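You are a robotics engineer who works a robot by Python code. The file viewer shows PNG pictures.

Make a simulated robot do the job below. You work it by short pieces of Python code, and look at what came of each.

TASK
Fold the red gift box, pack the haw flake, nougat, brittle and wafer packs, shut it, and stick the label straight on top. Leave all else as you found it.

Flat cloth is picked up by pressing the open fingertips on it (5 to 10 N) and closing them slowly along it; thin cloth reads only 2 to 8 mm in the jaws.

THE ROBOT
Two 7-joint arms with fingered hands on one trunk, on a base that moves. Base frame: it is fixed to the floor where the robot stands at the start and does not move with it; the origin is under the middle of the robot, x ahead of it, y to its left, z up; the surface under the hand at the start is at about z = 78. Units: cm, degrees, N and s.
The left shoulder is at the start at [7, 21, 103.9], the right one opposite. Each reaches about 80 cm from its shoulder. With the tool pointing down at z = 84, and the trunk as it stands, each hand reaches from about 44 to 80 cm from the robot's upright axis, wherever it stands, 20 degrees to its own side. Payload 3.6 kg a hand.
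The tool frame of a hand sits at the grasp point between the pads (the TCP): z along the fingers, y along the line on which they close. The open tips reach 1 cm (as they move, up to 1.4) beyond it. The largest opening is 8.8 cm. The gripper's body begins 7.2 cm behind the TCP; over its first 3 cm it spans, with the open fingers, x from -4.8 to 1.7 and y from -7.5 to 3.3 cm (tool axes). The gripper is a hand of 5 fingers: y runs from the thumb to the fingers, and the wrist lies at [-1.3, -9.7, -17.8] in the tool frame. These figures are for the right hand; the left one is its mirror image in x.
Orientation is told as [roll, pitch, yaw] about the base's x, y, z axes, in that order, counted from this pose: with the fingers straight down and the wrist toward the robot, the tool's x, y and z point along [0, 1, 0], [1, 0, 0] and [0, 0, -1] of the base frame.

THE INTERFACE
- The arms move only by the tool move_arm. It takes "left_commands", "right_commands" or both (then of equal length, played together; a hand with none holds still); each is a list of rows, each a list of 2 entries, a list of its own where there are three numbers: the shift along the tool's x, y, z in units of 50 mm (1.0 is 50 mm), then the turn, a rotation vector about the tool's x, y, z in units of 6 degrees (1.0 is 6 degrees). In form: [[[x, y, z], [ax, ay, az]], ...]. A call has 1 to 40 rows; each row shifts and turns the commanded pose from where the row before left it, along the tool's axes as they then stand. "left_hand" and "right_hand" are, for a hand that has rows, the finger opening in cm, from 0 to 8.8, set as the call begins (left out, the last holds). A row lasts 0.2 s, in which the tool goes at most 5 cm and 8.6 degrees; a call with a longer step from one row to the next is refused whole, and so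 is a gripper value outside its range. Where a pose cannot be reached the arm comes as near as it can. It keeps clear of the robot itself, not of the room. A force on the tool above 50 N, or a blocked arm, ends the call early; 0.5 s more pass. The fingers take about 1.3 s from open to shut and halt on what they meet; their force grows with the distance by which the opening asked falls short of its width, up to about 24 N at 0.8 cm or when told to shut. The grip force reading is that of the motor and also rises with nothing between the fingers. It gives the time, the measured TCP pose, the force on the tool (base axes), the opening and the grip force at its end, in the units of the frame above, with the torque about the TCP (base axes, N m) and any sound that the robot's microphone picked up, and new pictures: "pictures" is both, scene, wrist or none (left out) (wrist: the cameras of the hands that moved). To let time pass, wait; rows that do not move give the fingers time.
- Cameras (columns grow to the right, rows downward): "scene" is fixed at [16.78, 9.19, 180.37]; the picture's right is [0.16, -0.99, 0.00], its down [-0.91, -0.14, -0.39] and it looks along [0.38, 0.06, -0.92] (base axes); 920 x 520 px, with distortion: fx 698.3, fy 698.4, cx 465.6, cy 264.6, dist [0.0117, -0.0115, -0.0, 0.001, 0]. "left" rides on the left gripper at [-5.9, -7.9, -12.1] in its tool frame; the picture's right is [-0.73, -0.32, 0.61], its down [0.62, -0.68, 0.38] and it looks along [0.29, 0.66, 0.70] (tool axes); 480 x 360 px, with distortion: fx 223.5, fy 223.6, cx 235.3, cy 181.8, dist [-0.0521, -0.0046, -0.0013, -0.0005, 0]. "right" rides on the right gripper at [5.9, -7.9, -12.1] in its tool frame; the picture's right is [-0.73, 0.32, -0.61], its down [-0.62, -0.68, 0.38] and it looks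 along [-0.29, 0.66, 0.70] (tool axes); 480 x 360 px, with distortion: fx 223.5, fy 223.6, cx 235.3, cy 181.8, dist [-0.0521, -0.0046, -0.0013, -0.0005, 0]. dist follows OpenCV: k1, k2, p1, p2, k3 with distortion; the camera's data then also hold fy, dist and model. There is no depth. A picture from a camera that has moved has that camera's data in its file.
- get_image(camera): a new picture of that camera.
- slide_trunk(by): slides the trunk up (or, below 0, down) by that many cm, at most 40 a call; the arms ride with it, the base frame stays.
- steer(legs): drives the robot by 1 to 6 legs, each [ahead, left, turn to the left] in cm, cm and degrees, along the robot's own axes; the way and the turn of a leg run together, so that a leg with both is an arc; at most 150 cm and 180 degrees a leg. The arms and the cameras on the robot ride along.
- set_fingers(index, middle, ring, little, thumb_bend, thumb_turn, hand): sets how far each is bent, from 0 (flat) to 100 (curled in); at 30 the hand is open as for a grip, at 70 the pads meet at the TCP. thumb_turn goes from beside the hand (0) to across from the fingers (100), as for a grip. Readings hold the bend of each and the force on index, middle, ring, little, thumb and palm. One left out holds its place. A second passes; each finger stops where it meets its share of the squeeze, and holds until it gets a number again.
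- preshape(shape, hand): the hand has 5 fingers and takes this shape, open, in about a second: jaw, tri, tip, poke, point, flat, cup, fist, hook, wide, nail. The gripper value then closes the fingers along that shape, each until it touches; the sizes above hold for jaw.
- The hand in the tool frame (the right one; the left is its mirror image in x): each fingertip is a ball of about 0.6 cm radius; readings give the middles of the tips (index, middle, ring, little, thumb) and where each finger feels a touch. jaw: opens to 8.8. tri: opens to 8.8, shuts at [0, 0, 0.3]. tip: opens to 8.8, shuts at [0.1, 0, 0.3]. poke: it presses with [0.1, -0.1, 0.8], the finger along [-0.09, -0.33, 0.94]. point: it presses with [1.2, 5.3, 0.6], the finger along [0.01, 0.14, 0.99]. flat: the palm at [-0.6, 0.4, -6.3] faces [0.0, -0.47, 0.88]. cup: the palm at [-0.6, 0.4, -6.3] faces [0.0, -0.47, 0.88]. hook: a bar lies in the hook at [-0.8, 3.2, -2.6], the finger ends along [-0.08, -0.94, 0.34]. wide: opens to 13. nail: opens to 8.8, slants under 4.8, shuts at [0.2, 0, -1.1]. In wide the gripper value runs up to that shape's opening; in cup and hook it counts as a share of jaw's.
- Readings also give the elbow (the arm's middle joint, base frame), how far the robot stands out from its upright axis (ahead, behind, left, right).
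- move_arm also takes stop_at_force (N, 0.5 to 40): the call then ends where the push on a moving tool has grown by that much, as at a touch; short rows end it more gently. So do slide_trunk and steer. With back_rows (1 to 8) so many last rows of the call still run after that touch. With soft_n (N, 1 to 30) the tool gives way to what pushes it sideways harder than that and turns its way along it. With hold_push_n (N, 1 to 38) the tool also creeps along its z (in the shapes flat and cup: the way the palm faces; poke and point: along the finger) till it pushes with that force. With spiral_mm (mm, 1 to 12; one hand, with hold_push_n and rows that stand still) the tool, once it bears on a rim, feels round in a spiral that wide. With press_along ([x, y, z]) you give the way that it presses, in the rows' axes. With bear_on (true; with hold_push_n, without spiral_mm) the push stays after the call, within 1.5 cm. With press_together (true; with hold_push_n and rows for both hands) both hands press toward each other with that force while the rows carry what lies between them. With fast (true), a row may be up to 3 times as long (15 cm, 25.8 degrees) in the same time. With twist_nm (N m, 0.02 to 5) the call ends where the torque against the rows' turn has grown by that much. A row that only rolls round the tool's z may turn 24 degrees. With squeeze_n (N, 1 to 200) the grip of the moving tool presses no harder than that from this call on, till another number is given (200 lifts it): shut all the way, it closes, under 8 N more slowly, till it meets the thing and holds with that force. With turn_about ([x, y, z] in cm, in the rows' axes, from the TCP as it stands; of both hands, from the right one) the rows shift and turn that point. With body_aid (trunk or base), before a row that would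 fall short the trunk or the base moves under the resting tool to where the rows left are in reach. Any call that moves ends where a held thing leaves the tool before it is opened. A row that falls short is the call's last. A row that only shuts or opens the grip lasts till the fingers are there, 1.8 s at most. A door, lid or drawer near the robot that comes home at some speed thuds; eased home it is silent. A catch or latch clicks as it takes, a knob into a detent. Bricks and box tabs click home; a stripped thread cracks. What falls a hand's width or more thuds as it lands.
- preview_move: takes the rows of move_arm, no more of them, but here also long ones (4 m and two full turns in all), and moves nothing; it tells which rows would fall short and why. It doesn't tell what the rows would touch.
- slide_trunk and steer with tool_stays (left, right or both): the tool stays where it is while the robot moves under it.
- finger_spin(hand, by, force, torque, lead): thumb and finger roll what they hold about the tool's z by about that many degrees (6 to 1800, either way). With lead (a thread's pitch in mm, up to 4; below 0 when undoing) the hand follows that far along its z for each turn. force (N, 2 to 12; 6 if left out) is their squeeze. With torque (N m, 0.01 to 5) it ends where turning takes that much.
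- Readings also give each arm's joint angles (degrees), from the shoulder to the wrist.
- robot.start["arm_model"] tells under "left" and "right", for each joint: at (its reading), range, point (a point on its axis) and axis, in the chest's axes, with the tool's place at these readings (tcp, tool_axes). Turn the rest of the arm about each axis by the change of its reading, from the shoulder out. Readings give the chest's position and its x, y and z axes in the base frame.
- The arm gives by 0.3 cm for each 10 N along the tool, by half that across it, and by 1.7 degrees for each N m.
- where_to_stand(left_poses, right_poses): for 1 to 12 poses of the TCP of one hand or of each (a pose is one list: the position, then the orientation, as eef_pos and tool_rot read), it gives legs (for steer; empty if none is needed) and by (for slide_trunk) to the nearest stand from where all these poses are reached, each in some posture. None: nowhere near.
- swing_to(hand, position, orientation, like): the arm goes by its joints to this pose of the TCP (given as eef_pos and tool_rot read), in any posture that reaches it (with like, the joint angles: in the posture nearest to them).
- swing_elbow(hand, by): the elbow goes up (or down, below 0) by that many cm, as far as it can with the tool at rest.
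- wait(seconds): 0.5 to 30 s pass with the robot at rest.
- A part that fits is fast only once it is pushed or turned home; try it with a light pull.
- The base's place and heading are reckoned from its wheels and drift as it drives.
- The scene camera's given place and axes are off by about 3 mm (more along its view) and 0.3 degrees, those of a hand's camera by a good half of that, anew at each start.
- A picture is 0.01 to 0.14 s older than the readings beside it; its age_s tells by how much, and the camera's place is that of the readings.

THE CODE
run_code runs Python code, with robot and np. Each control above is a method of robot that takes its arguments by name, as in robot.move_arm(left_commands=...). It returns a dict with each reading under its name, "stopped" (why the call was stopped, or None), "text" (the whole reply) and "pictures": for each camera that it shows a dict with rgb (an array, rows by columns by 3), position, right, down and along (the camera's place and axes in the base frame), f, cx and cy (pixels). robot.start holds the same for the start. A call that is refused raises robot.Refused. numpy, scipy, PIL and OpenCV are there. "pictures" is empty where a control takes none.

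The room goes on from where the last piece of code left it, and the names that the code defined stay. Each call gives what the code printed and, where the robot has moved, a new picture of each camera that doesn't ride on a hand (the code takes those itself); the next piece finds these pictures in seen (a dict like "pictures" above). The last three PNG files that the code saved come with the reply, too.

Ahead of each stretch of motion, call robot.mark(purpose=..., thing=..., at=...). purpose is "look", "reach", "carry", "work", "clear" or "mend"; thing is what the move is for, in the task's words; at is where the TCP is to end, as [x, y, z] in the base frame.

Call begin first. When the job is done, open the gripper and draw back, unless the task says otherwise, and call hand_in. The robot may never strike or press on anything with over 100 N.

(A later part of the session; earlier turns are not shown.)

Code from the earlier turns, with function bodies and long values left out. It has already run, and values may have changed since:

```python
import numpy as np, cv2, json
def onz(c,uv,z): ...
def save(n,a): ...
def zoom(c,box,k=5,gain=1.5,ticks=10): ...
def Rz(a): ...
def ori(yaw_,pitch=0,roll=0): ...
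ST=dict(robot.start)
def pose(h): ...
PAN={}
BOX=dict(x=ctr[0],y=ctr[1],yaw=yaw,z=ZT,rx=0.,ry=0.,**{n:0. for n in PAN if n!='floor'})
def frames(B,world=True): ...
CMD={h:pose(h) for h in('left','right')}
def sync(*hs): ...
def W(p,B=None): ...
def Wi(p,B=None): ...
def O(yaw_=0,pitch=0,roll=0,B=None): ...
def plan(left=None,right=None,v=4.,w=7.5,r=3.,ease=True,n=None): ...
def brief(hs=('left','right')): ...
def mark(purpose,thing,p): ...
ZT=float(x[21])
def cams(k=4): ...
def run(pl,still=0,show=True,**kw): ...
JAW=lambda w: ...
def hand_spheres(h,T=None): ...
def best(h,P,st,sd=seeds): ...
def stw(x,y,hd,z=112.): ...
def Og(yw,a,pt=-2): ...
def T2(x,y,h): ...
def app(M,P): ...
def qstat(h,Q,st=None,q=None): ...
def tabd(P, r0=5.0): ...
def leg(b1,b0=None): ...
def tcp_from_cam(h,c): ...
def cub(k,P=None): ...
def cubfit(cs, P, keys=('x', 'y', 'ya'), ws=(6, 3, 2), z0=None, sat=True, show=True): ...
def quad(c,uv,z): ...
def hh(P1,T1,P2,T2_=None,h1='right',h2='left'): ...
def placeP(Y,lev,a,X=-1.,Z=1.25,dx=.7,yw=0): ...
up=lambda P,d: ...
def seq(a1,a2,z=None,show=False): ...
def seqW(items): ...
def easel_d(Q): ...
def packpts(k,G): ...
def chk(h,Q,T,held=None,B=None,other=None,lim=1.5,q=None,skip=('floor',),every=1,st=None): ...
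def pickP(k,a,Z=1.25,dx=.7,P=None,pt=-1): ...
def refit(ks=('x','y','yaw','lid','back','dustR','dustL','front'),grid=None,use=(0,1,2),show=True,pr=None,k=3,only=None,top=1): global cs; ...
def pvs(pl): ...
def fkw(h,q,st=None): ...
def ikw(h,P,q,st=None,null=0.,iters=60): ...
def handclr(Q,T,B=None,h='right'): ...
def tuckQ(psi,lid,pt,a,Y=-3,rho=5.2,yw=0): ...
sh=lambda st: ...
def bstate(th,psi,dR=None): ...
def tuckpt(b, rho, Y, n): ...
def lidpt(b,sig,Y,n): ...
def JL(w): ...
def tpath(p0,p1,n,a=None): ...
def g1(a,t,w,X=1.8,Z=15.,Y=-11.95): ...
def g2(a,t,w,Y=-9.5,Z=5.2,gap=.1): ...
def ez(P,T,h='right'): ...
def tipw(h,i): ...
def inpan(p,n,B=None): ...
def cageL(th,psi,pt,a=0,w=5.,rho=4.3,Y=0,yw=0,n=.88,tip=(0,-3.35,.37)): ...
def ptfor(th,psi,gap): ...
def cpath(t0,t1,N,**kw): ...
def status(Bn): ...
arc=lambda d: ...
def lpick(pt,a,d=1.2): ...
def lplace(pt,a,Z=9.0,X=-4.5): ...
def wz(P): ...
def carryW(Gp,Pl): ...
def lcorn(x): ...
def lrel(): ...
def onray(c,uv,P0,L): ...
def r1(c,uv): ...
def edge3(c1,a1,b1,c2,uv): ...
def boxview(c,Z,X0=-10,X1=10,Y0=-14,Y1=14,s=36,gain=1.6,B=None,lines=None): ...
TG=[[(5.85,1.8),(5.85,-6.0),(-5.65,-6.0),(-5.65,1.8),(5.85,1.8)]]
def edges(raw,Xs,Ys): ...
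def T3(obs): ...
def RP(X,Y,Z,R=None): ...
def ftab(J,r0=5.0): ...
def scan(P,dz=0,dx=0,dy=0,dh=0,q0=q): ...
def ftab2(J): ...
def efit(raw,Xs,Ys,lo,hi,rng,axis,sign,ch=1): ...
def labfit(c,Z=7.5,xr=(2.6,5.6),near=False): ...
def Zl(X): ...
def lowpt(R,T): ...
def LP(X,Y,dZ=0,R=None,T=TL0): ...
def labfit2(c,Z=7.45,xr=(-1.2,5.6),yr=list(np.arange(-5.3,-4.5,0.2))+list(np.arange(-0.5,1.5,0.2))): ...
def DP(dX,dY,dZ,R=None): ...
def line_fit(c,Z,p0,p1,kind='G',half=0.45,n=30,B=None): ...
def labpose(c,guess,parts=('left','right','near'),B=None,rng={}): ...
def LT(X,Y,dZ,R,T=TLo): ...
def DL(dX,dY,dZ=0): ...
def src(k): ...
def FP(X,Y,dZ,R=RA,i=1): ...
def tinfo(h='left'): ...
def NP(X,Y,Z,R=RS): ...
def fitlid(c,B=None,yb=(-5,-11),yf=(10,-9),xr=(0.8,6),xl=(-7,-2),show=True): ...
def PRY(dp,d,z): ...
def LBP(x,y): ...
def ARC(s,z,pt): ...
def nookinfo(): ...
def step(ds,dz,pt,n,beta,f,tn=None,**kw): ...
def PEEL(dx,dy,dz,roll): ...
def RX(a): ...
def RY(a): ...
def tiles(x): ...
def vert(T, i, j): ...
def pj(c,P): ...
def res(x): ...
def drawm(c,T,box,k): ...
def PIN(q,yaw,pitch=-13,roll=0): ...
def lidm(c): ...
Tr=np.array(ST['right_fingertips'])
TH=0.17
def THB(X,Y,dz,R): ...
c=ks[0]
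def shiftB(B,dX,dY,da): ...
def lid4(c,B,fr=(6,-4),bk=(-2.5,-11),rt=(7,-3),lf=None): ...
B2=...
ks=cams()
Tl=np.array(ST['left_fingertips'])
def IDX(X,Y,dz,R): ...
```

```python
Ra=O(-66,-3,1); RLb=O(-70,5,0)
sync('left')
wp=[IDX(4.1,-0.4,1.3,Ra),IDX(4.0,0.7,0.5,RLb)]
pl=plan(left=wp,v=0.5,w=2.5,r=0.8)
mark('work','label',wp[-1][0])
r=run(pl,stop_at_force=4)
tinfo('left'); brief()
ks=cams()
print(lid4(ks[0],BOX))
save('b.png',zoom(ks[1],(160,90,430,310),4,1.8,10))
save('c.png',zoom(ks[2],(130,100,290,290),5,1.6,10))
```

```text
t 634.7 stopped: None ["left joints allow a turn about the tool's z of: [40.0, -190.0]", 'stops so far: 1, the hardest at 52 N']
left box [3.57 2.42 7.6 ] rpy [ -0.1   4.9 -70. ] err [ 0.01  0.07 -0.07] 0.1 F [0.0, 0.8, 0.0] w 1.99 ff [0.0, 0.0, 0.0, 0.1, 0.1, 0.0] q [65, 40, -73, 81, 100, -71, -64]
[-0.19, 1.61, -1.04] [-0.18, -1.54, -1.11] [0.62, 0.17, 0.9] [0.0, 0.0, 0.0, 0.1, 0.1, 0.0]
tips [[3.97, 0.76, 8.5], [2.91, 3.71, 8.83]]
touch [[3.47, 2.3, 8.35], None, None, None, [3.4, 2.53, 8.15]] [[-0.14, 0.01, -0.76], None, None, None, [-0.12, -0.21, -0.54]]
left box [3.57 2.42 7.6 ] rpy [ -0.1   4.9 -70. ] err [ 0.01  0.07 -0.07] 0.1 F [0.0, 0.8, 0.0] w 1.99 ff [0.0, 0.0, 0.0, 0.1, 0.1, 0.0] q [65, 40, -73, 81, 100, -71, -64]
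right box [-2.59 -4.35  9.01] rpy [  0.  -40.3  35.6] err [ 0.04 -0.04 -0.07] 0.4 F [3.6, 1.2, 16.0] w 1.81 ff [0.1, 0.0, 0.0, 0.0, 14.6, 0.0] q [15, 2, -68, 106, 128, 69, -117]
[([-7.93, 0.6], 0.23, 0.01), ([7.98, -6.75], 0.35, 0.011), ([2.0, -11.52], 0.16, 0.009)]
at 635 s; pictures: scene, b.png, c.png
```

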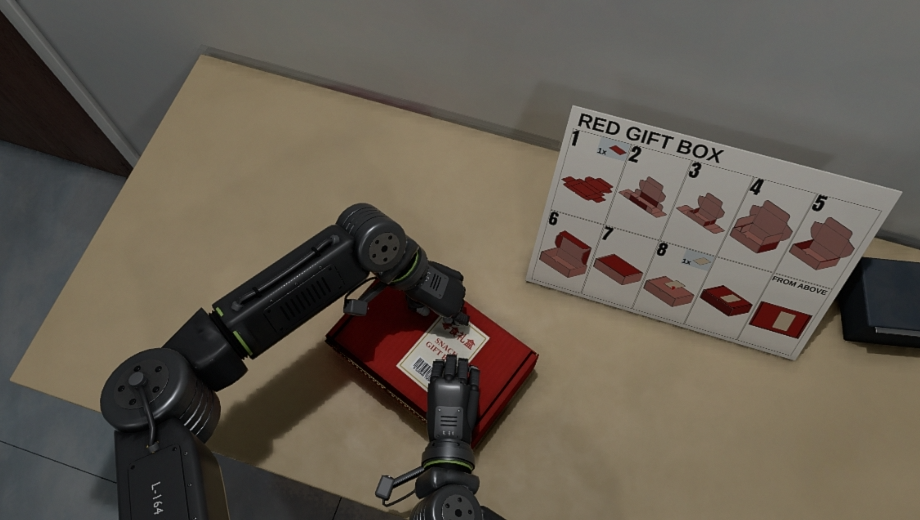

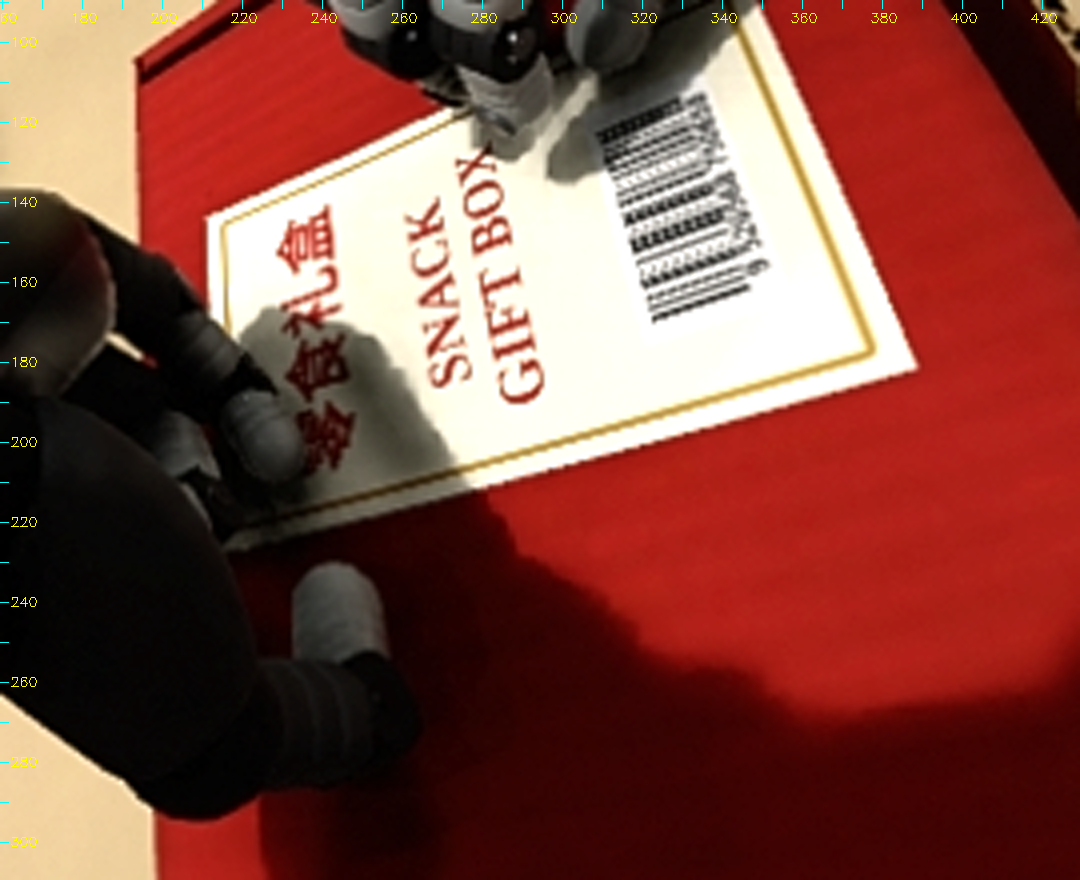

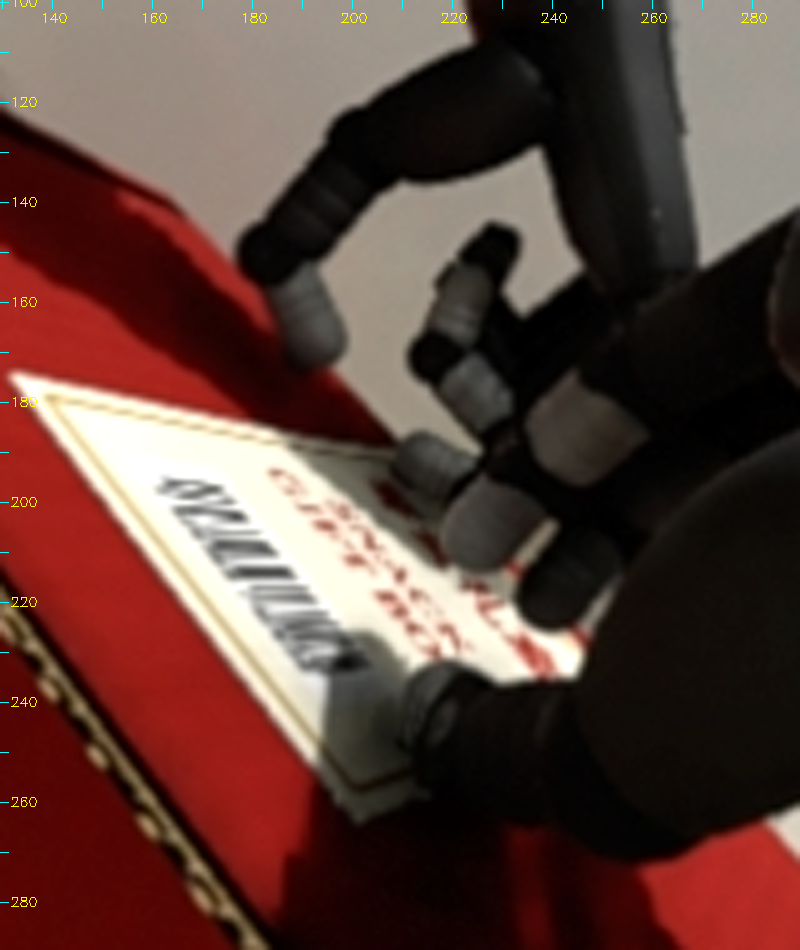

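```python
dnL=(RLb.T@np.array([0,0,-1.])).round(3).tolist()
mark('work','label',IDX(4,0.7,0,RLb)[0])
r=run({'left':[CMD['left']]*7},hold_push_n=8,press_along=dnL)
tinfo('left')
sync('left')
Ph=IDX(1.5,7.0,0.9,RLb)
pl=plan(left=[up(CMD['left'],2.4),IDX(1.5,7.0,2.3,RLb),Ph],v=1.2,w=4,r=1.0); print(pvs(pl),[np.round(Wi(P[0]),1).tolist() for P in pl['left']])
mark('reach','red gift box',Ph[0])
r=run(pl,stop_at_force=14)
tinfo('left')
```

```text
t 636.6 stopped: None ["left joints allow a turn about the tool's z of: [50.0, -100.0]", 'stops so far: 1, the hardest at 52 N']
left box [3.71 2.25 7.15] rpy [ -0.1   4.6 -70. ] err [ 0.05 -0.14 -0.52] 0.4 F [-0.7, -0.8, 9.7] w 1.97 ff [9.5, 0.0, 0.0, 0.0, 0.0, 0.0] q [64, 40, -73, 80, 100, -71, -64]
[-0.16, 1.45, -1.05] [-0.22, -1.65, -1.08] [0.47, -1.22, 5.58] [9.5, 0.0, 0.0, 0.0, 0.0, 0.0]
tips [[4.08, 0.76, 8.08], [2.97, 3.64, 8.36]]
touch [[3.92, 0.38, 7.46], None, None, None, None] [[-0.44, 1.8, -0.46], None, None, None, None]
every row is in reach [[3.7, 2.3, 7.7], [3.7, 2.3, 8.7], [3.5, 2.8, 9.5], [3.1, 3.8, 9.5], [2.7, 4.8, 9.5], [2.3, 5.7, 9.5], [1.9, 6.7, 9.4], [1.5, 7.7, 9.4], [1.1, 8.6, 9.1], [1.1, 8.7, 8.4], [1.1, 8.7, 8.0]]
t 641.0 stopped: None ["left joints allow a turn about the tool's z of: [40.0, -190.0]", 'stops so far: 1, the hardest at 52 N']
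left box [0.93 8.84 7.73] rpy [ -0.    5.1 -70.1] err [-0.05  0.24 -0.27] 0.2 F [-0.7, -0.9, -1.4] w 2.0 ff [0.0, 0.1, 0.0, 0.0, 0.0, 0.1] q [69, 47, -79, 77, 108, -71, -74]
[-0.08, 1.59, -0.97] [-0.22, -1.65, -1.08] [0.47, -1.22, 5.58] [0.0, 0.1, 0.0, 0.0, 0.0, 0.1]
tips [[1.43, 7.24, 8.55], [0.2, 10.22, 8.95]]
touch [[1.14, 6.96, 8.02], None, None, None, None] [[-0.44, 1.8, -0.46], None, None, None, None]
at 641 s; pictures: scene
```

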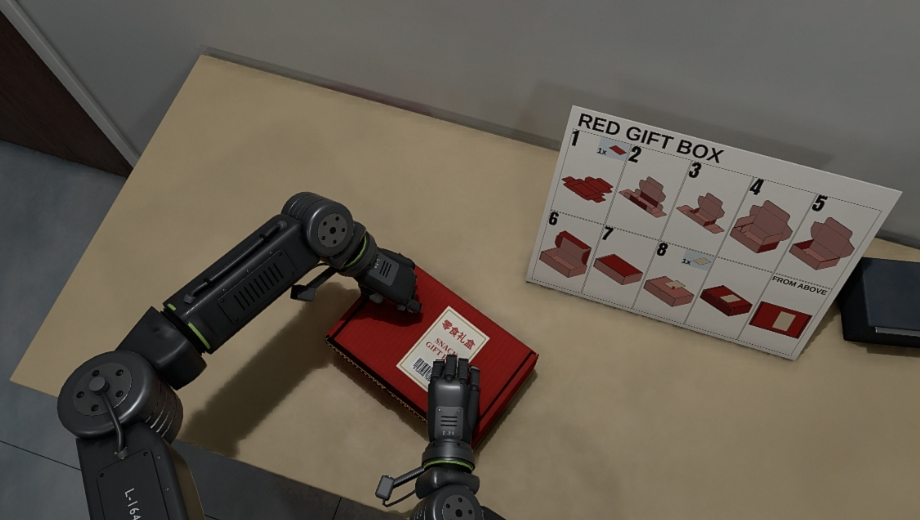

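```python
mark('work','red gift box',IDX(1.5,7,0,RLb)[0])
r=run({'left':[CMD['left']]*7},hold_push_n=18,press_along=dnL,bear_on=True)
tinfo('left'); tinfo('right'); brief()
ks=cams()
print(lid4(ks[0],BOX,fr=(10,-4)))
print(labpose(ks[0],(0.11,-1.88,-1.3),('left','right','near','far'),rng={'right':(0.66,1),'near':(0,.65)}))
save('a.png',boxview(ks[0],7.35,X0=-12,X1=11,lines=TG)[0])
sync('right')
p0,R0_=CMD['right']; t0=Wi(tipw('right',4)); print(t0)
def WP(X,Y): return (p0+Rz(BOX['yaw'])@np.array([X-t0[0],Y-t0[1],Zl(X)-Zl(t0[0])]),R0_)
path=[(-3.7,-1.9),(-3.7,0.7),(0.1,0.7),(0.1,-4.3),(3.9,-4.4),(3.9,-1.9)]
pl=plan(right=[WP(*a) for a in path],v=0.65,r=0.7); print(len(pl['right']),pvs(pl),qstat('right',pl['right']))
Trn=np.array(ST['right_fingertips'])
print(min(hh(P,Trn,pose('left'),ST['left_fingertips']) for P in pl['right']))
N_,C_,R_=hand_spheres('right',Trn); X_=C_@R0_.T; lo_=X_[:,2]-R_; print([(n,round(float(lo_[N_==n].min()-lo_.min()),2)) for n in set(N_)])
```

```text
t 643.1 stopped: None ["left joints allow a turn about the tool's z of: [40.0, -200.0]", 'stops so far: 1, the hardest at 52 N']
left box [1.18 8.54 6.98] rpy [  0.1   4.4 -70.1] err [ 0.02 -0.14 -1.02] 0.6 F [0.0, -1.9, 21.5] w 1.89 ff [21.7, 0.0, 0.1, 0.0, 0.1, 0.0] q [68, 46, -79, 75, 108, -71, -75]
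[-0.19, 1.38, -1.1] [-0.22, -1.65, -1.08] [-0.22, -1.88, 13.85] [21.7, 0.0, 0.1, 0.0, 0.1, 0.0]
tips [[1.5, 7.1, 7.97], [0.44, 9.93, 8.18]]
touch [[1.43, 6.72, 7.41], None, None, None, None] [[-0.38, 1.76, -0.57], None, None, None, None]
[0.49, 1.22, 0.24] [0.03, -1.34, 0.22] [3.17, 0.83, 13.27] [0.1, 0.0, 0.1, 0.0, 13.3, 0.0]
tips [[-2.14, -3.41, 9.62], [-3.47, -4.93, 7.98]]
touch [None, None, None, None, [-3.41, -4.36, 7.44]] [None, None, None, None, [0.46, -1.4, 0.88]]
left box [1.18 8.54 6.98] rpy [  0.1   4.4 -70.1] err [ 0.02 -0.14 -1.02] 0.6 F [0.0, -1.9, 21.5] w 1.89 ff [21.7, 0.0, 0.1, 0.0, 0.1, 0.0] q [68, 46, -79, 75, 108, -71, -75]
right box [-2.74 -4.45  9.02] rpy [  0.  -40.3  35.6] err [-0.14 -0.05 -0.06] 0.4 F [3.7, 1.4, 13.5] w 1.79 ff [0.1, 0.0, 0.1, 0.0, 13.3, 0.0] q [15, 2, -67, 105, 128, 69, -117]
[([-7.95, 3.24], 0.33, 0.01), ([7.97, -6.87], 0.27, 0.009), ([2.0, -11.53], 0.15, 0.006)]
{'left': ([0.1, 3.79], -1.57, 0.008), 'right': ([3.44, -3.85], -1.34, 0.009), 'near': ([-5.73, 1.19], -1.45, 0.008), 'far': ([5.69, -0.0], -1.55, 0.007)}
[-3.47036354 -4.93251802  7.98227381]
33 every row is in reach {'minm': 14, 'maxe': np.float64(0.0), 'maxdq': 9, 'end': [17, -4, -54, 95, 132, 56, -123], 'elbz': 87}
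(1.3, 'index', 'index')
[(np.str_('thumbbase'), 2.18), (np.str_('index'), 1.7), (np.str_('palm'), 6.26), (np.str_('little'), 2.79), (np.str_('ring'), 1.96), (np.str_('flange'), 4.21), (np.str_('wrist'), 4.28), (np.str_('thumb'), 0.0), (np.str_('middle'), 1.61), (np.str_('cam'), 4.21)]
at 643 s; pictures: scene, a.png
```

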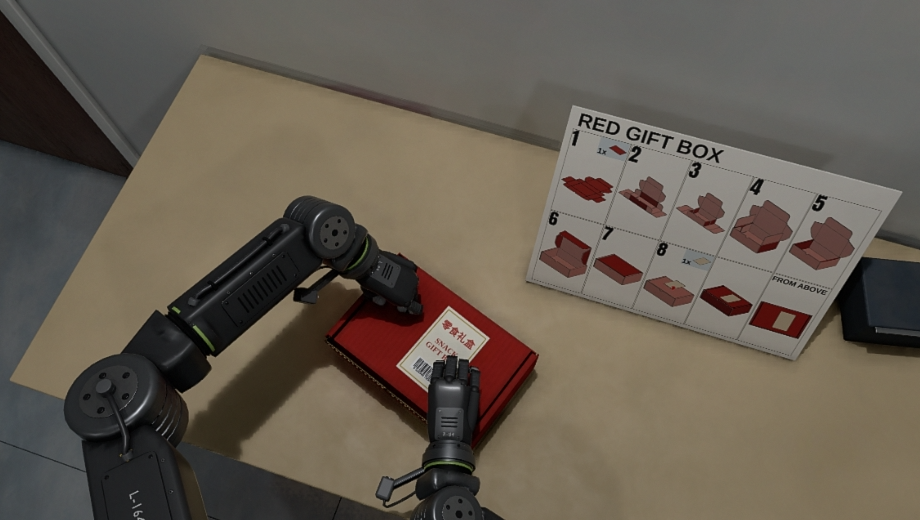

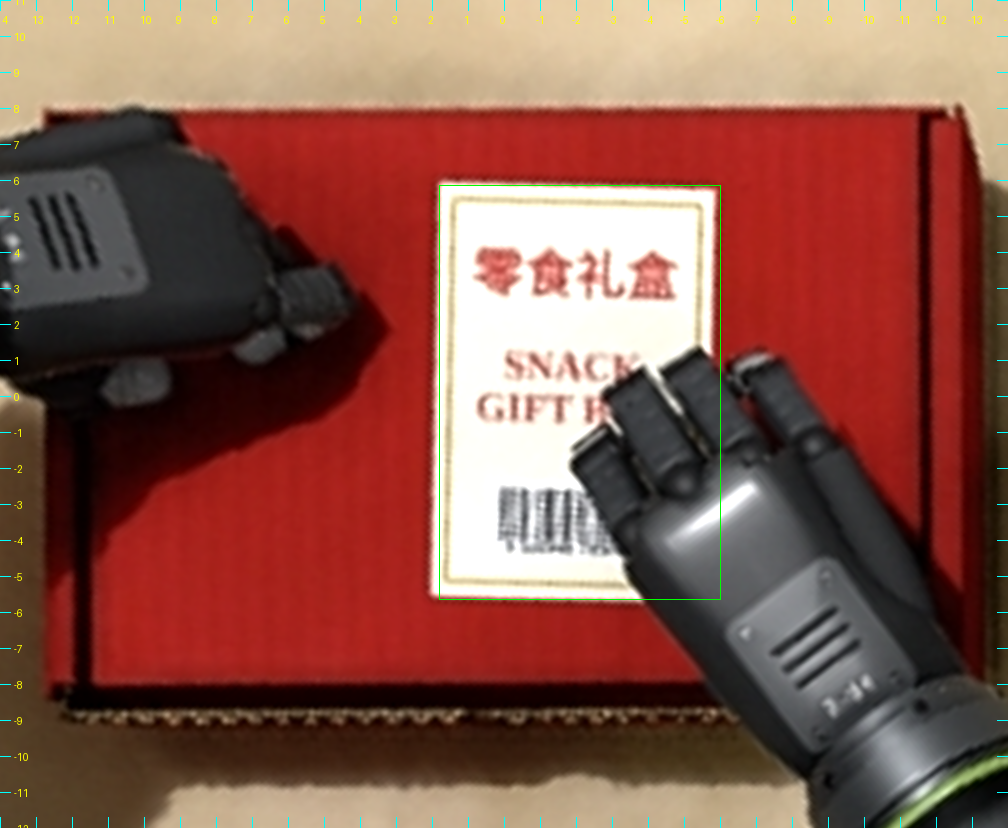

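```python
dnR=(R0_.T@np.array([0,0,-1.])).round(3).tolist()
pl=plan(right=[WP(-3.6,0.1)],v=0.6,r=0.7); print(len(pl['right']))
mark('work','label',WP(-3.6,0.1)[0])
r=run(pl,hold_push_n=8,press_along=dnR,bear_on=True)
tinfo('right'); brief()
ks=cams()
print(lid4(ks[0],BOX,fr=(10,1)))
save('a.png',boxview(ks[0],7.35,X0=-12,X1=11,lines=TG)[0])
save('c.png',zoom(ks[2],(130,100,330,300),4,1.6,10))
```

```text
11
t 645.9 stopped: None ["right joints allow a turn about the tool's z of: [0.0, -40.0]", 'stops so far: 1, the hardest at 52 N']
right box [-2.92  0.7   9.34] rpy [ -0.2 -39.9  35.7] err [0.01 0.13 0.32] 0.4 F [-1.2, 0.4, 3.4] w 1.39 ff [0.1, 0.1, 0.0, 0.0, 3.2, 0.1] q [20, -6, -68, 94, 129, 69, -115]
[0.49, 1.22, 0.24] [0.08, -1.55, 0.28] [3.17, 0.83, 13.27] [0.1, 0.1, 0.0, 0.0, 3.2, 0.1]
tips [[-2.32, 1.74, 9.93], [-3.79, 0.18, 8.13]]
touch [None, None, None, None, [-3.76, 0.58, 7.18]] [None, None, None, None, [0.39, -1.96, 1.17]]
left box [1.04 8.79 7.15] rpy [  0.    4.5 -70.1] err [ 0.02  0.15 -0.85] 0.5 F [-1.0, 2.7, 18.5] w 1.97 ff [18.4, 0.0, 0.0, 0.0, 0.0, 0.0] q [68, 46, -79, 75, 108, -71, -75]
right box [-2.92  0.7   9.34] rpy [ -0.2 -39.9  35.7] err [0.01 0.13 0.32] 0.4 F [-1.2, 0.4, 3.4] w 1.39 ff [0.1, 0.1, 0.0, 0.0, 3.2, 0.1] q [20, -6, -68, 94, 129, 69, -115]
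[([-7.95, 5.37], 0.32, 0.011), ([7.98, -6.94], 0.33, 0.009), ([2.0, -11.53], 0.17, 0.007)]
at 646 s; pictures: scene, a.png, c.png
```

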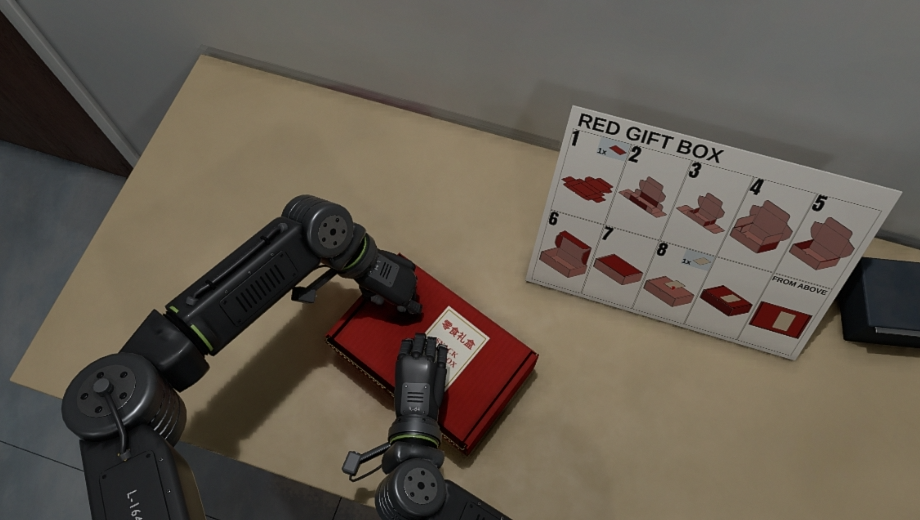

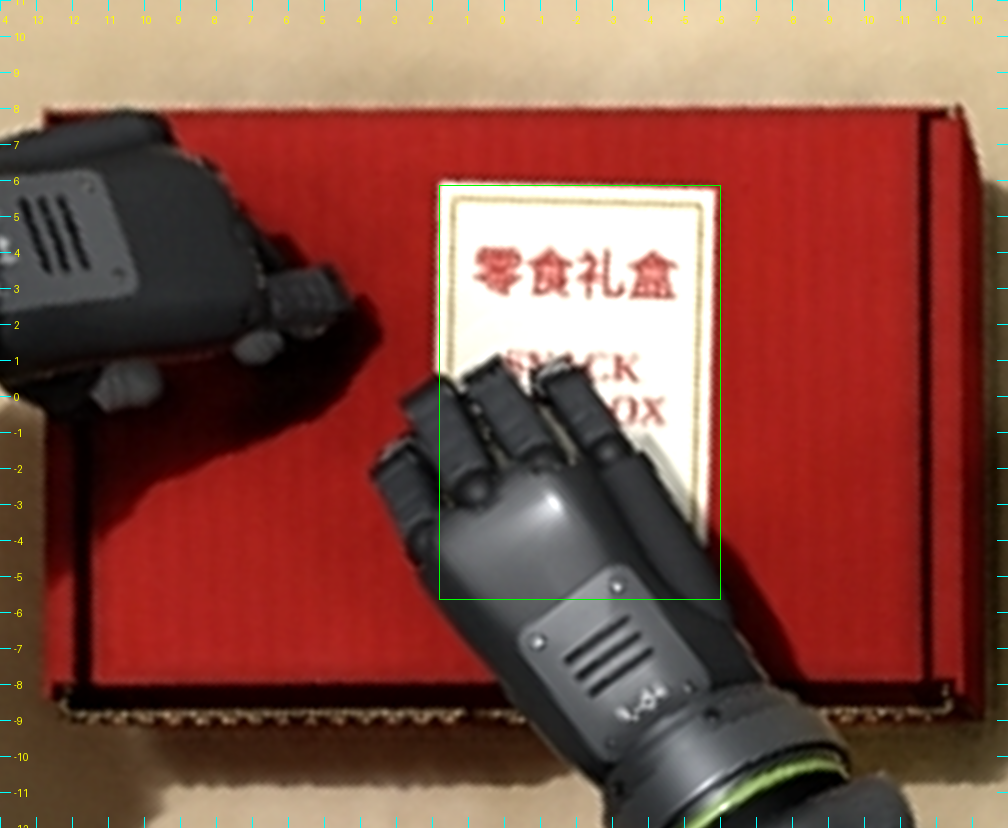

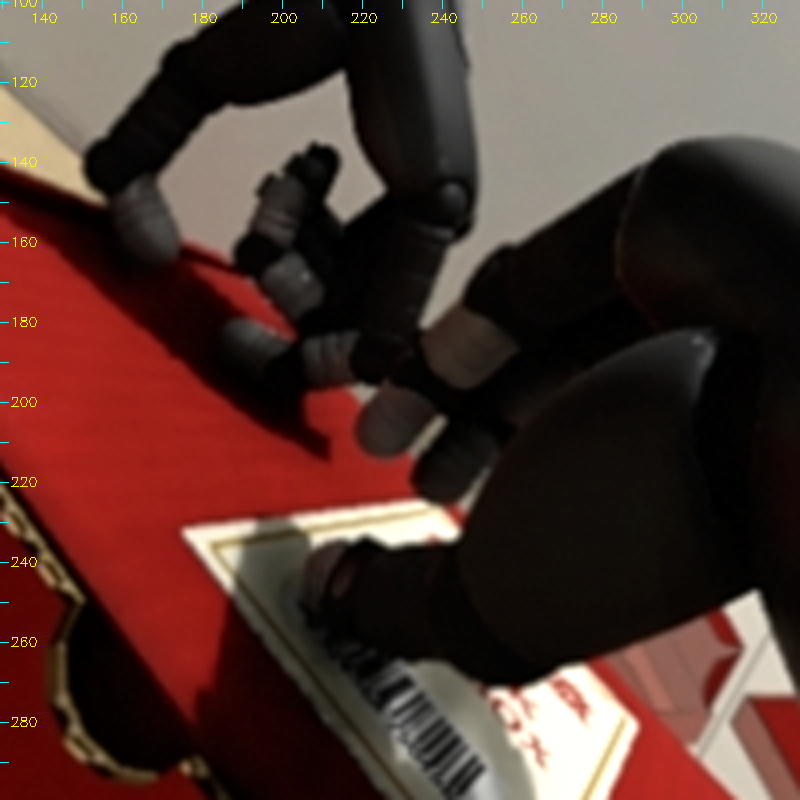

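```python
sync('right')
p0,R0_=CMD['right']; t0=Wi(tipw('right',4))
path=[(-0.2,0.1),(0.0,-4.9),(3.9,-4.9),(3.9,-2.2)]
pl=plan(right=[WP(*a) for a in path],v=0.55,r=0.6); pl['right']=[CMD['right']]*3+pl['right']+[pl['right'][-1]]*2
print(len(pl['right']),pvs(pl),min(hh(P,Trn,pose('left'),ST['left_fingertips']) for P in pl['right']))
mark('work','label',pl['right'][-1][0])
r=run(pl,hold_push_n=9,press_along=dnR,bear_on=True)
tinfo('right'); brief()
ks=cams()
print(lid4(ks[0],BOX,fr=(10,-4),bk=(8,3)))
save('a.png',boxview(ks[0],7.35,X0=-12,X1=11,lines=TG)[0])
save('b.png',zoom(ks[1],(0,0,480,360),2,1.3,0))
save('c.png',zoom(ks[2],(0,0,480,360),2,1.3,0))
```

```text
34 every row is in reach (1.9, 'index', 'index')
t 653.4 stopped: None ["right joints allow a turn about the tool's z of: [10.0, -30.0]", 'stops so far: 1, the hardest at 52 N']
right box [ 4.9  -1.79  9.39] rpy [ -0.2 -40.   35.8] err [ 0.06 -0.17 -0.17] 0.1 F [-2.1, -0.9, 7.0] w 1.38 ff [0.0, 0.0, 0.0, 0.0, 6.9, 0.1] q [24, 1, -61, 96, 137, 62, -116]
[0.49, 1.22, 0.24] [0.15, -1.46, 0.3] [-0.93, -1.73, 6.11] [0.0, 0.0, 0.0, 0.0, 6.9, 0.1]
tips [[5.5, -0.76, 9.99], [4.06, -2.21, 8.22]]
touch [None, None, None, None, [4.13, -1.77, 7.59]] [None, None, None, None, [0.47, -1.62, 0.98]]
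left box [1.11 8.57 7.16] rpy [  0.1   4.6 -69.9] err [-0.03 -0.08 -0.84] 0.4 F [1.9, 1.0, 17.4] w 1.96 ff [18.2, 0.1, 0.0, 0.1, 0.0, 0.0] q [68, 46, -79, 75, 108, -71, -75]
right box [ 4.9  -1.79  9.39] rpy [ -0.2 -40.   35.8] err [ 0.06 -0.17 -0.17] 0.1 F [-2.1, -0.9, 7.0] w 1.38 ff [0.0, 0.0, 0.0, 0.0, 6.9, 0.1] q [24, 1, -61, 96, 137, 62, -116]
[([-7.87, 2.9], 0.28, 0.011), ([7.99, 5.5], 0.22, 0.014), ([2.44, -11.75], -0.62, 0.048)]
at 653 s; pictures: scene, a.png, b.png, c.png
```

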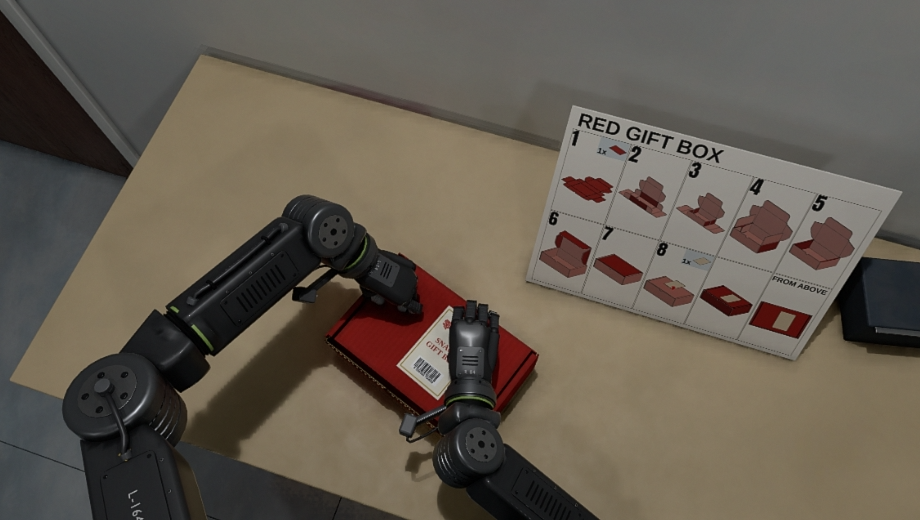

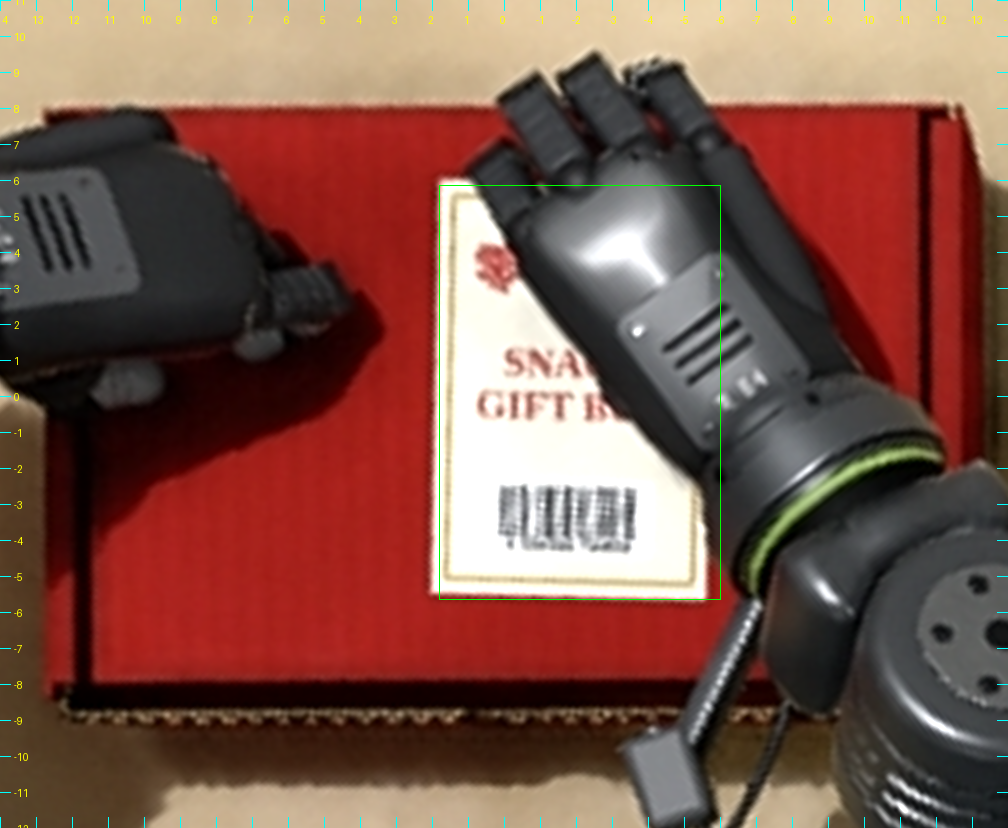

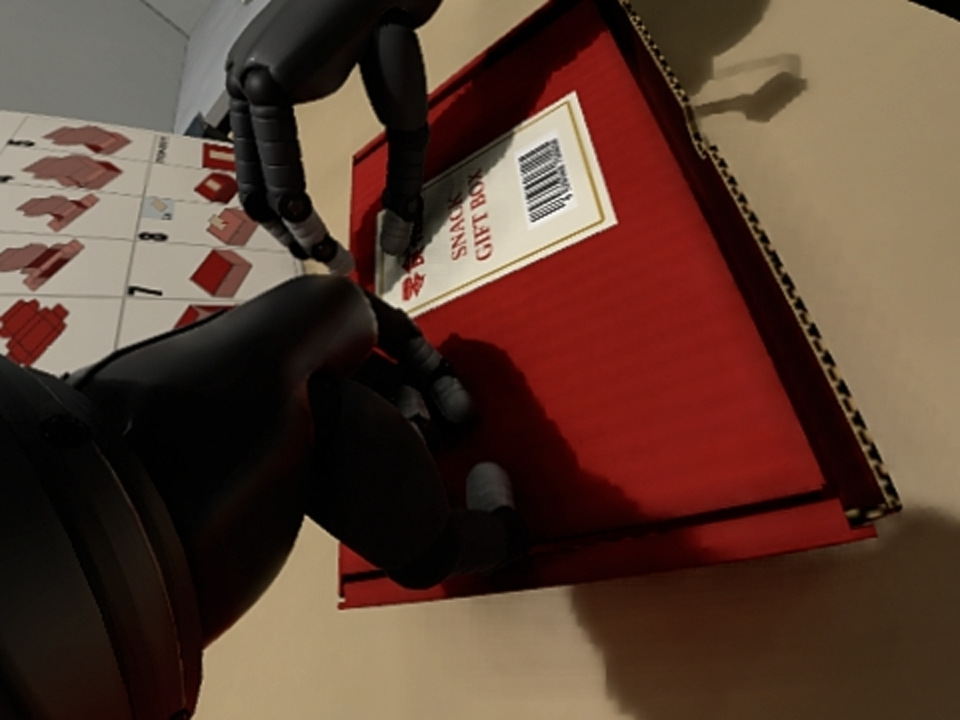

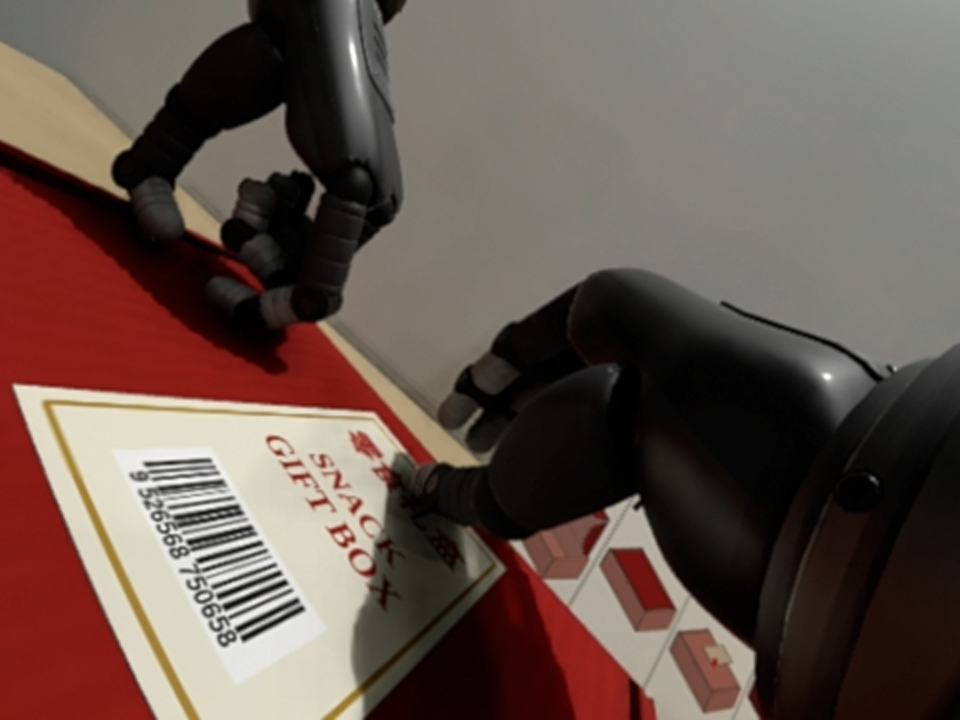

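```python
save('b.png',zoom(ks[1],(380,200,470,290),10,2.5,10))
save('c.png',zoom(ks[1],(280,0,400,120),8,2.5,10))
save('a.png',zoom(ks[0],(315,320,395,400),11,2.0,10))
print([n for n in ['panels','drawbox','overlay','DIM','L_','WD'] if n in globals()])
```

```text
['overlay', 'WD']
at 653 s; pictures: b.png, c.png, a.png
```

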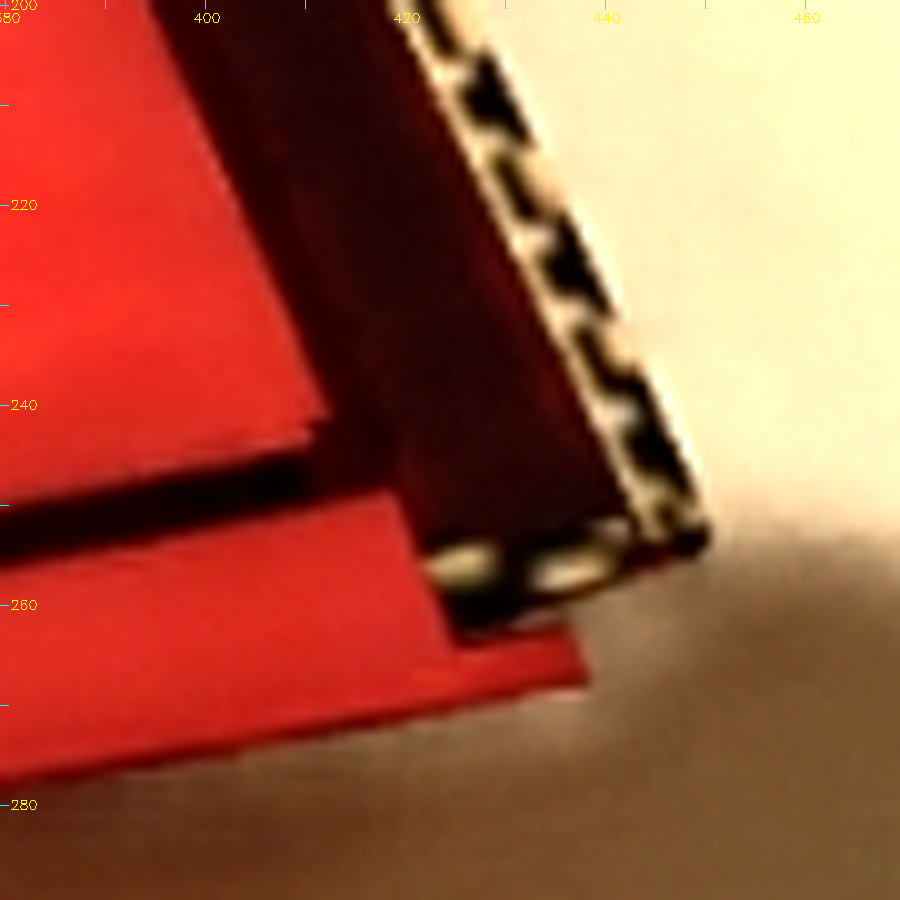

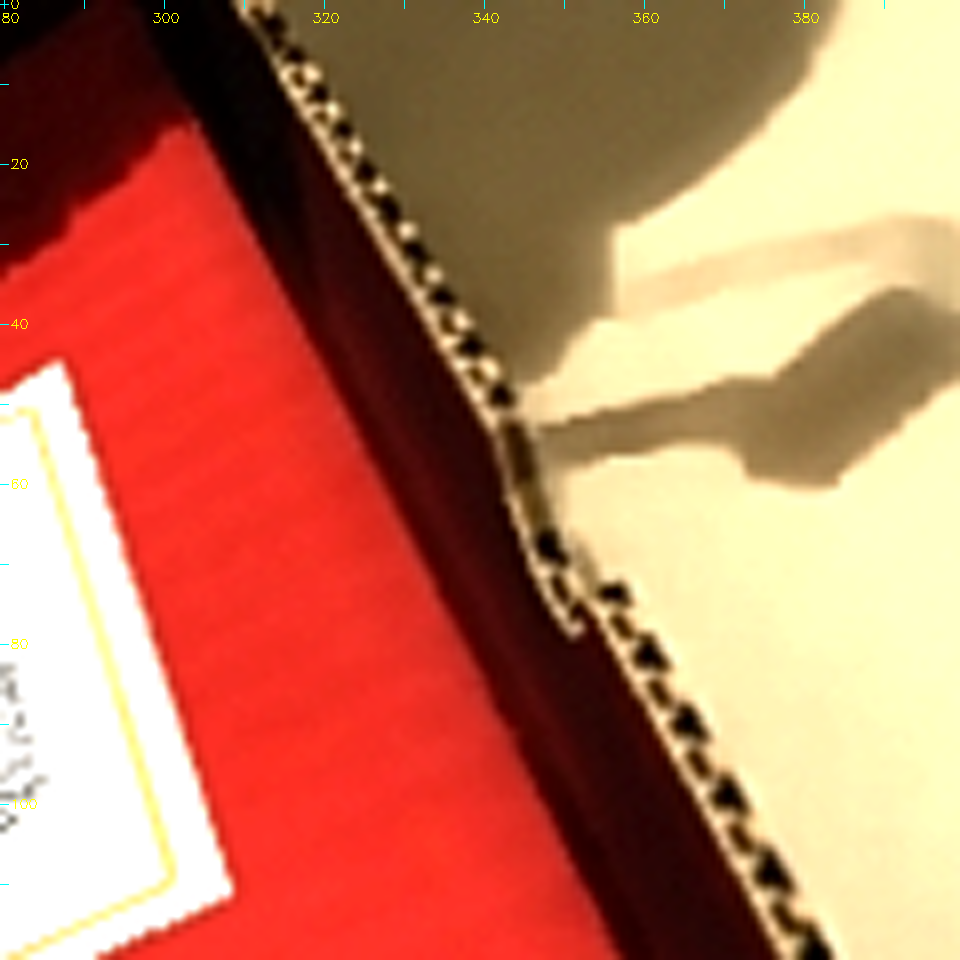

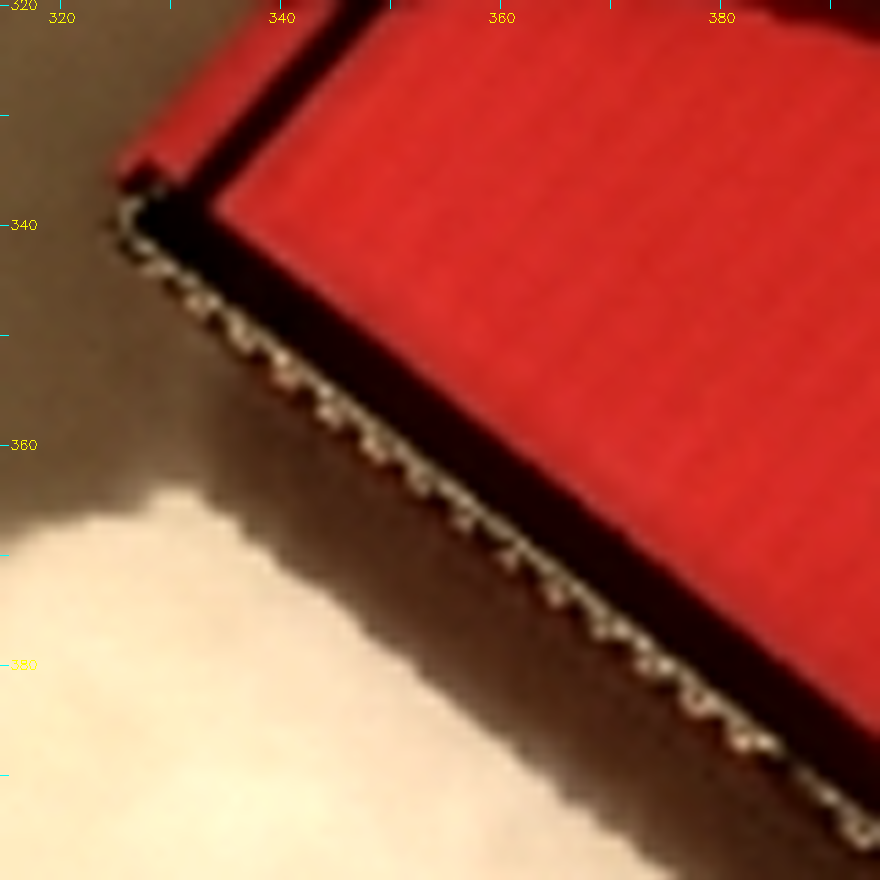

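```python
print('wall top',T3([(ks[0],(326,339)),(ks[1],(447,251))]))
print('outer end',T3([(ks[0],(324.6,335.2)),(ks[1],(437.5,266))]))
print('strip end',T3([(ks[0],(331.5,336.5)),(ks[1],(418.7,248.5))]))
print('lid corner',T3([(ks[0],(333.5,338.5)),(ks[1],(412.5,241))]))
F_=frames(BOX)
for n in ('floor','front','outL','earFL','lid','tuck'):
    R_,t_=F_[n]; P_=PAN[n]['poly']; P_=np.array([Wi(R_@np.array([q[0],q[1],TH/2])+t_) for q in P_]); print(n,P_.min(0).round(2),P_.max(0).round(2))
print(line_fit(ks[0],7.0,(-8.9,10),(-8.9,3),'G',0.5))
for z in (6.8,7.0,7.2): print(z,Wi(onz(ks[1],(447,251),ZT+z)[0] if np.ndim(onz(ks[1],(447,251),ZT+z))>1 else onz(ks[1],(447,251),ZT+z)).round(2),Wi(np.ravel(onz(ks[1],(437.5,266),ZT+z))).round(2))
```

```text
wall top (array([-8.8 , 12.27,  7.5 ]), array([0.17, 0.17]))
outer end (array([-8.39, 12.82,  7.26]), array([0.05, 0.05]))
strip end (array([-7.96, 11.97,  7.16]), array([0.09, 0.09]))
lid corner (array([-7.92, 11.6 ,  6.9 ]), array([0.03, 0.03]))
floor [ -8.1  -12.5    0.08] [ 8.1  12.5   0.08]
front [ -8.69 -12.25   0.08] [-8.1  12.25  7.46]
outL [-8.15 12.5   0.09] [ 8.15 12.5   7.69]
earFL [-8.68 12.25  0.33] [-0.52 12.25  7.26]
lid [ -7.5  -11.5    7.43] [ 8.15 11.5   7.53]
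tuck [ -7.93 -11.     0.49] [-7.5  11.    7.43]
([-8.65, 6.62], 0.43, 0.012)
6.8 [-9.05 12.33  6.8 ] [-8.49 12.84  6.8 ]
7.0 [-9.02 12.34  7.  ] [-8.47 12.84  7.  ]
7.2 [-8.99 12.35  7.2 ] [-8.44 12.85  7.2 ]
at 653 s; pictures: none, as the robot has not moved
```

```python
sync()
Lp,Rp=CMD['left'],CMD['right']; print(Lp[0],Rp[0],ST['left_tool_rot'],ST['right_tool_rot'])
L1=up(Lp,6.5); R1_=up(Rp,6)
L2=(np.array([41,37,101.]),ori(-70,-15,0)); R2_=(np.array([39,-8,101.]),ori(15,-48,0))
pl1=plan(left=[L1],right=[R1_],v=1.6,r=1)
plA=plan(left=[L1,L2],right=[R1_,R2_],v=3,r=3); print(len(pl1['left']),len(plA['left']),pvs(plA))
print(qstat('left',plA['left']),qstat('right',plA['right']))
chk('right',plA['right'],JAW,lim=6,every=2)
```

```text
[48.38 24.4  85.36] [46.62 13.51 87.59] [0.1, 4.6, -99.2] [-0.2, -40.0, 6.5]
7 12 right hand would fall short: row 12 (row 12: joint 4, 5 at its end (1 is at the shoulder); short by 0.9 cm and 0.0 degrees; the last pose is in reach with the trunk moved by 5.0 cm; with body_aid the robot looks for a place from which the rows are in reach)
{'minm': 15, 'maxe': np.float64(0.0), 'maxdq': 18, 'end': [41, 84, -40, 100, 131, -63, -64], 'elbz': 113} {'minm': 0, 'maxe': np.float64(1.12), 'maxdq': 18, 'end': [76, 61, -106, 144, 154, 68, -81], 'elbz': 88}
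Traceback (most recent call last):
  File "code365", line 8, in <module>
    chk('right',plA['right'],JAW,lim=6,every=2)
    ~~~^^^^^^^^^^^^^^^^^^^^^^^^^^^^^^^^^^^^^^^^
  File "code205", line 11, in chk
    N,C,Rr=hand_spheres(h,T); C=C@P[1].T+P[0]
           ~~~~~~~~~~~~^^^^^
  File "code40", line 5, in hand_spheres
    N,C,Rr=_hs(h,T); C=C.copy(); sg=np.array([-1 if h=='left' else 1,1,1]); Tt=np.array(ST[h+'_fingertips'])*sg if T is None else np.array(T,float)
           ~~~^^^^^
  File "code39", line 11, in hand_spheres
    sg=np.array([-1 if h=='left' else 1,1,1]); T=np.array(ST[h+'_fingertips'])*sg if T is None else np.array(T,float)   # T in right-hand coordinates
                                                                                                    ~~~~~~~~^^^^^^^^^
TypeError: float() argument must be a string or a real number, not 'function'
at 653 s; pictures: scene
```

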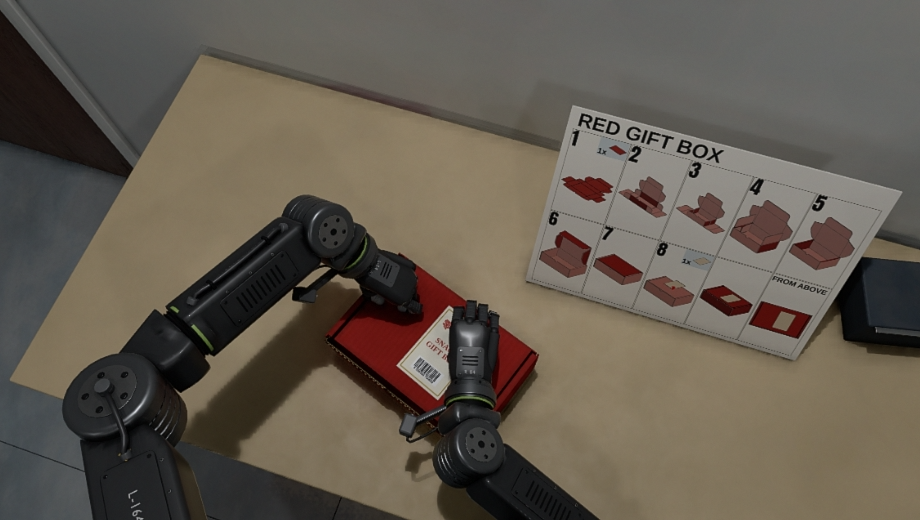

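```python
TJ=np.array([[0.5,4.9,0.2],[-0.9,5,0.3],[-2.3,5,0],[-3.6,4.8,-1.6],[0,-5,0.1]])
for pos,o in [((42,-3,99),(20,-48,0)),((42,-2,98),(25,-45,0)),((43,-2,99),(30,-45,0)),((42,0,99),(25,-55,0))]:
    R2_=(np.array(pos,float),ori(*o))
    plA=plan(left=[L1,L2],right=[R1_,R2_],v=3,r=3); print(pos,o,len(plA['left']),pvs(plA)[:120],qstat('right',plA['right']),handclr(plA['right'][4:],TJ),handclr(plA['right'][-1:],TJ))
print(handclr(plA['left'][4:],TJ,h='left'))
```

```text
(42, -3, 99) (20, -48, 0) 10 every row is in reach {'minm': 7, 'maxe': np.float64(0.0), 'maxdq': 19, 'end': [76, 51, -106, 135, 154, 65, -80], 'elbz': 88} (5.7, 0, 'thumb', 'inR') (11.8, 0, 'thumb', 'outR')
(42, -2, 98) (25, -45, 0) 10 every row is in reach {'minm': 3, 'maxe': np.float64(0.0), 'maxdq': 28, 'end': [89, 48, -120, 134, 155, 61, -71], 'elbz': 88} (5.4, 0, 'thumb', 'lid') (10.9, 0, 'thumb', 'stripR')
(43, -2, 99) (30, -45, 0) 10 every row is in reach {'minm': 1, 'maxe': np.float64(0.0), 'maxdq': 34, 'end': [97, 48, -125, 131, 153, 53, -65], 'elbz': 88} (5.8, 0, 'thumb', 'lid') (11.4, 0, 'thumb', 'outR')
(42, 0, 99) (25, -55, 0) 10 every row is in reach {'minm': 12, 'maxe': np.float64(0.0), 'maxdq': 15, 'end': [62, 48, -95, 132, 142, 58, -81], 'elbz': 88} (5.5, 0, 'thumb', 'lid') (9.8, 0, 'thumb', 'outR')
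(8.7, 0, 'middle', 'lid')
at 653 s; pictures: scene
```

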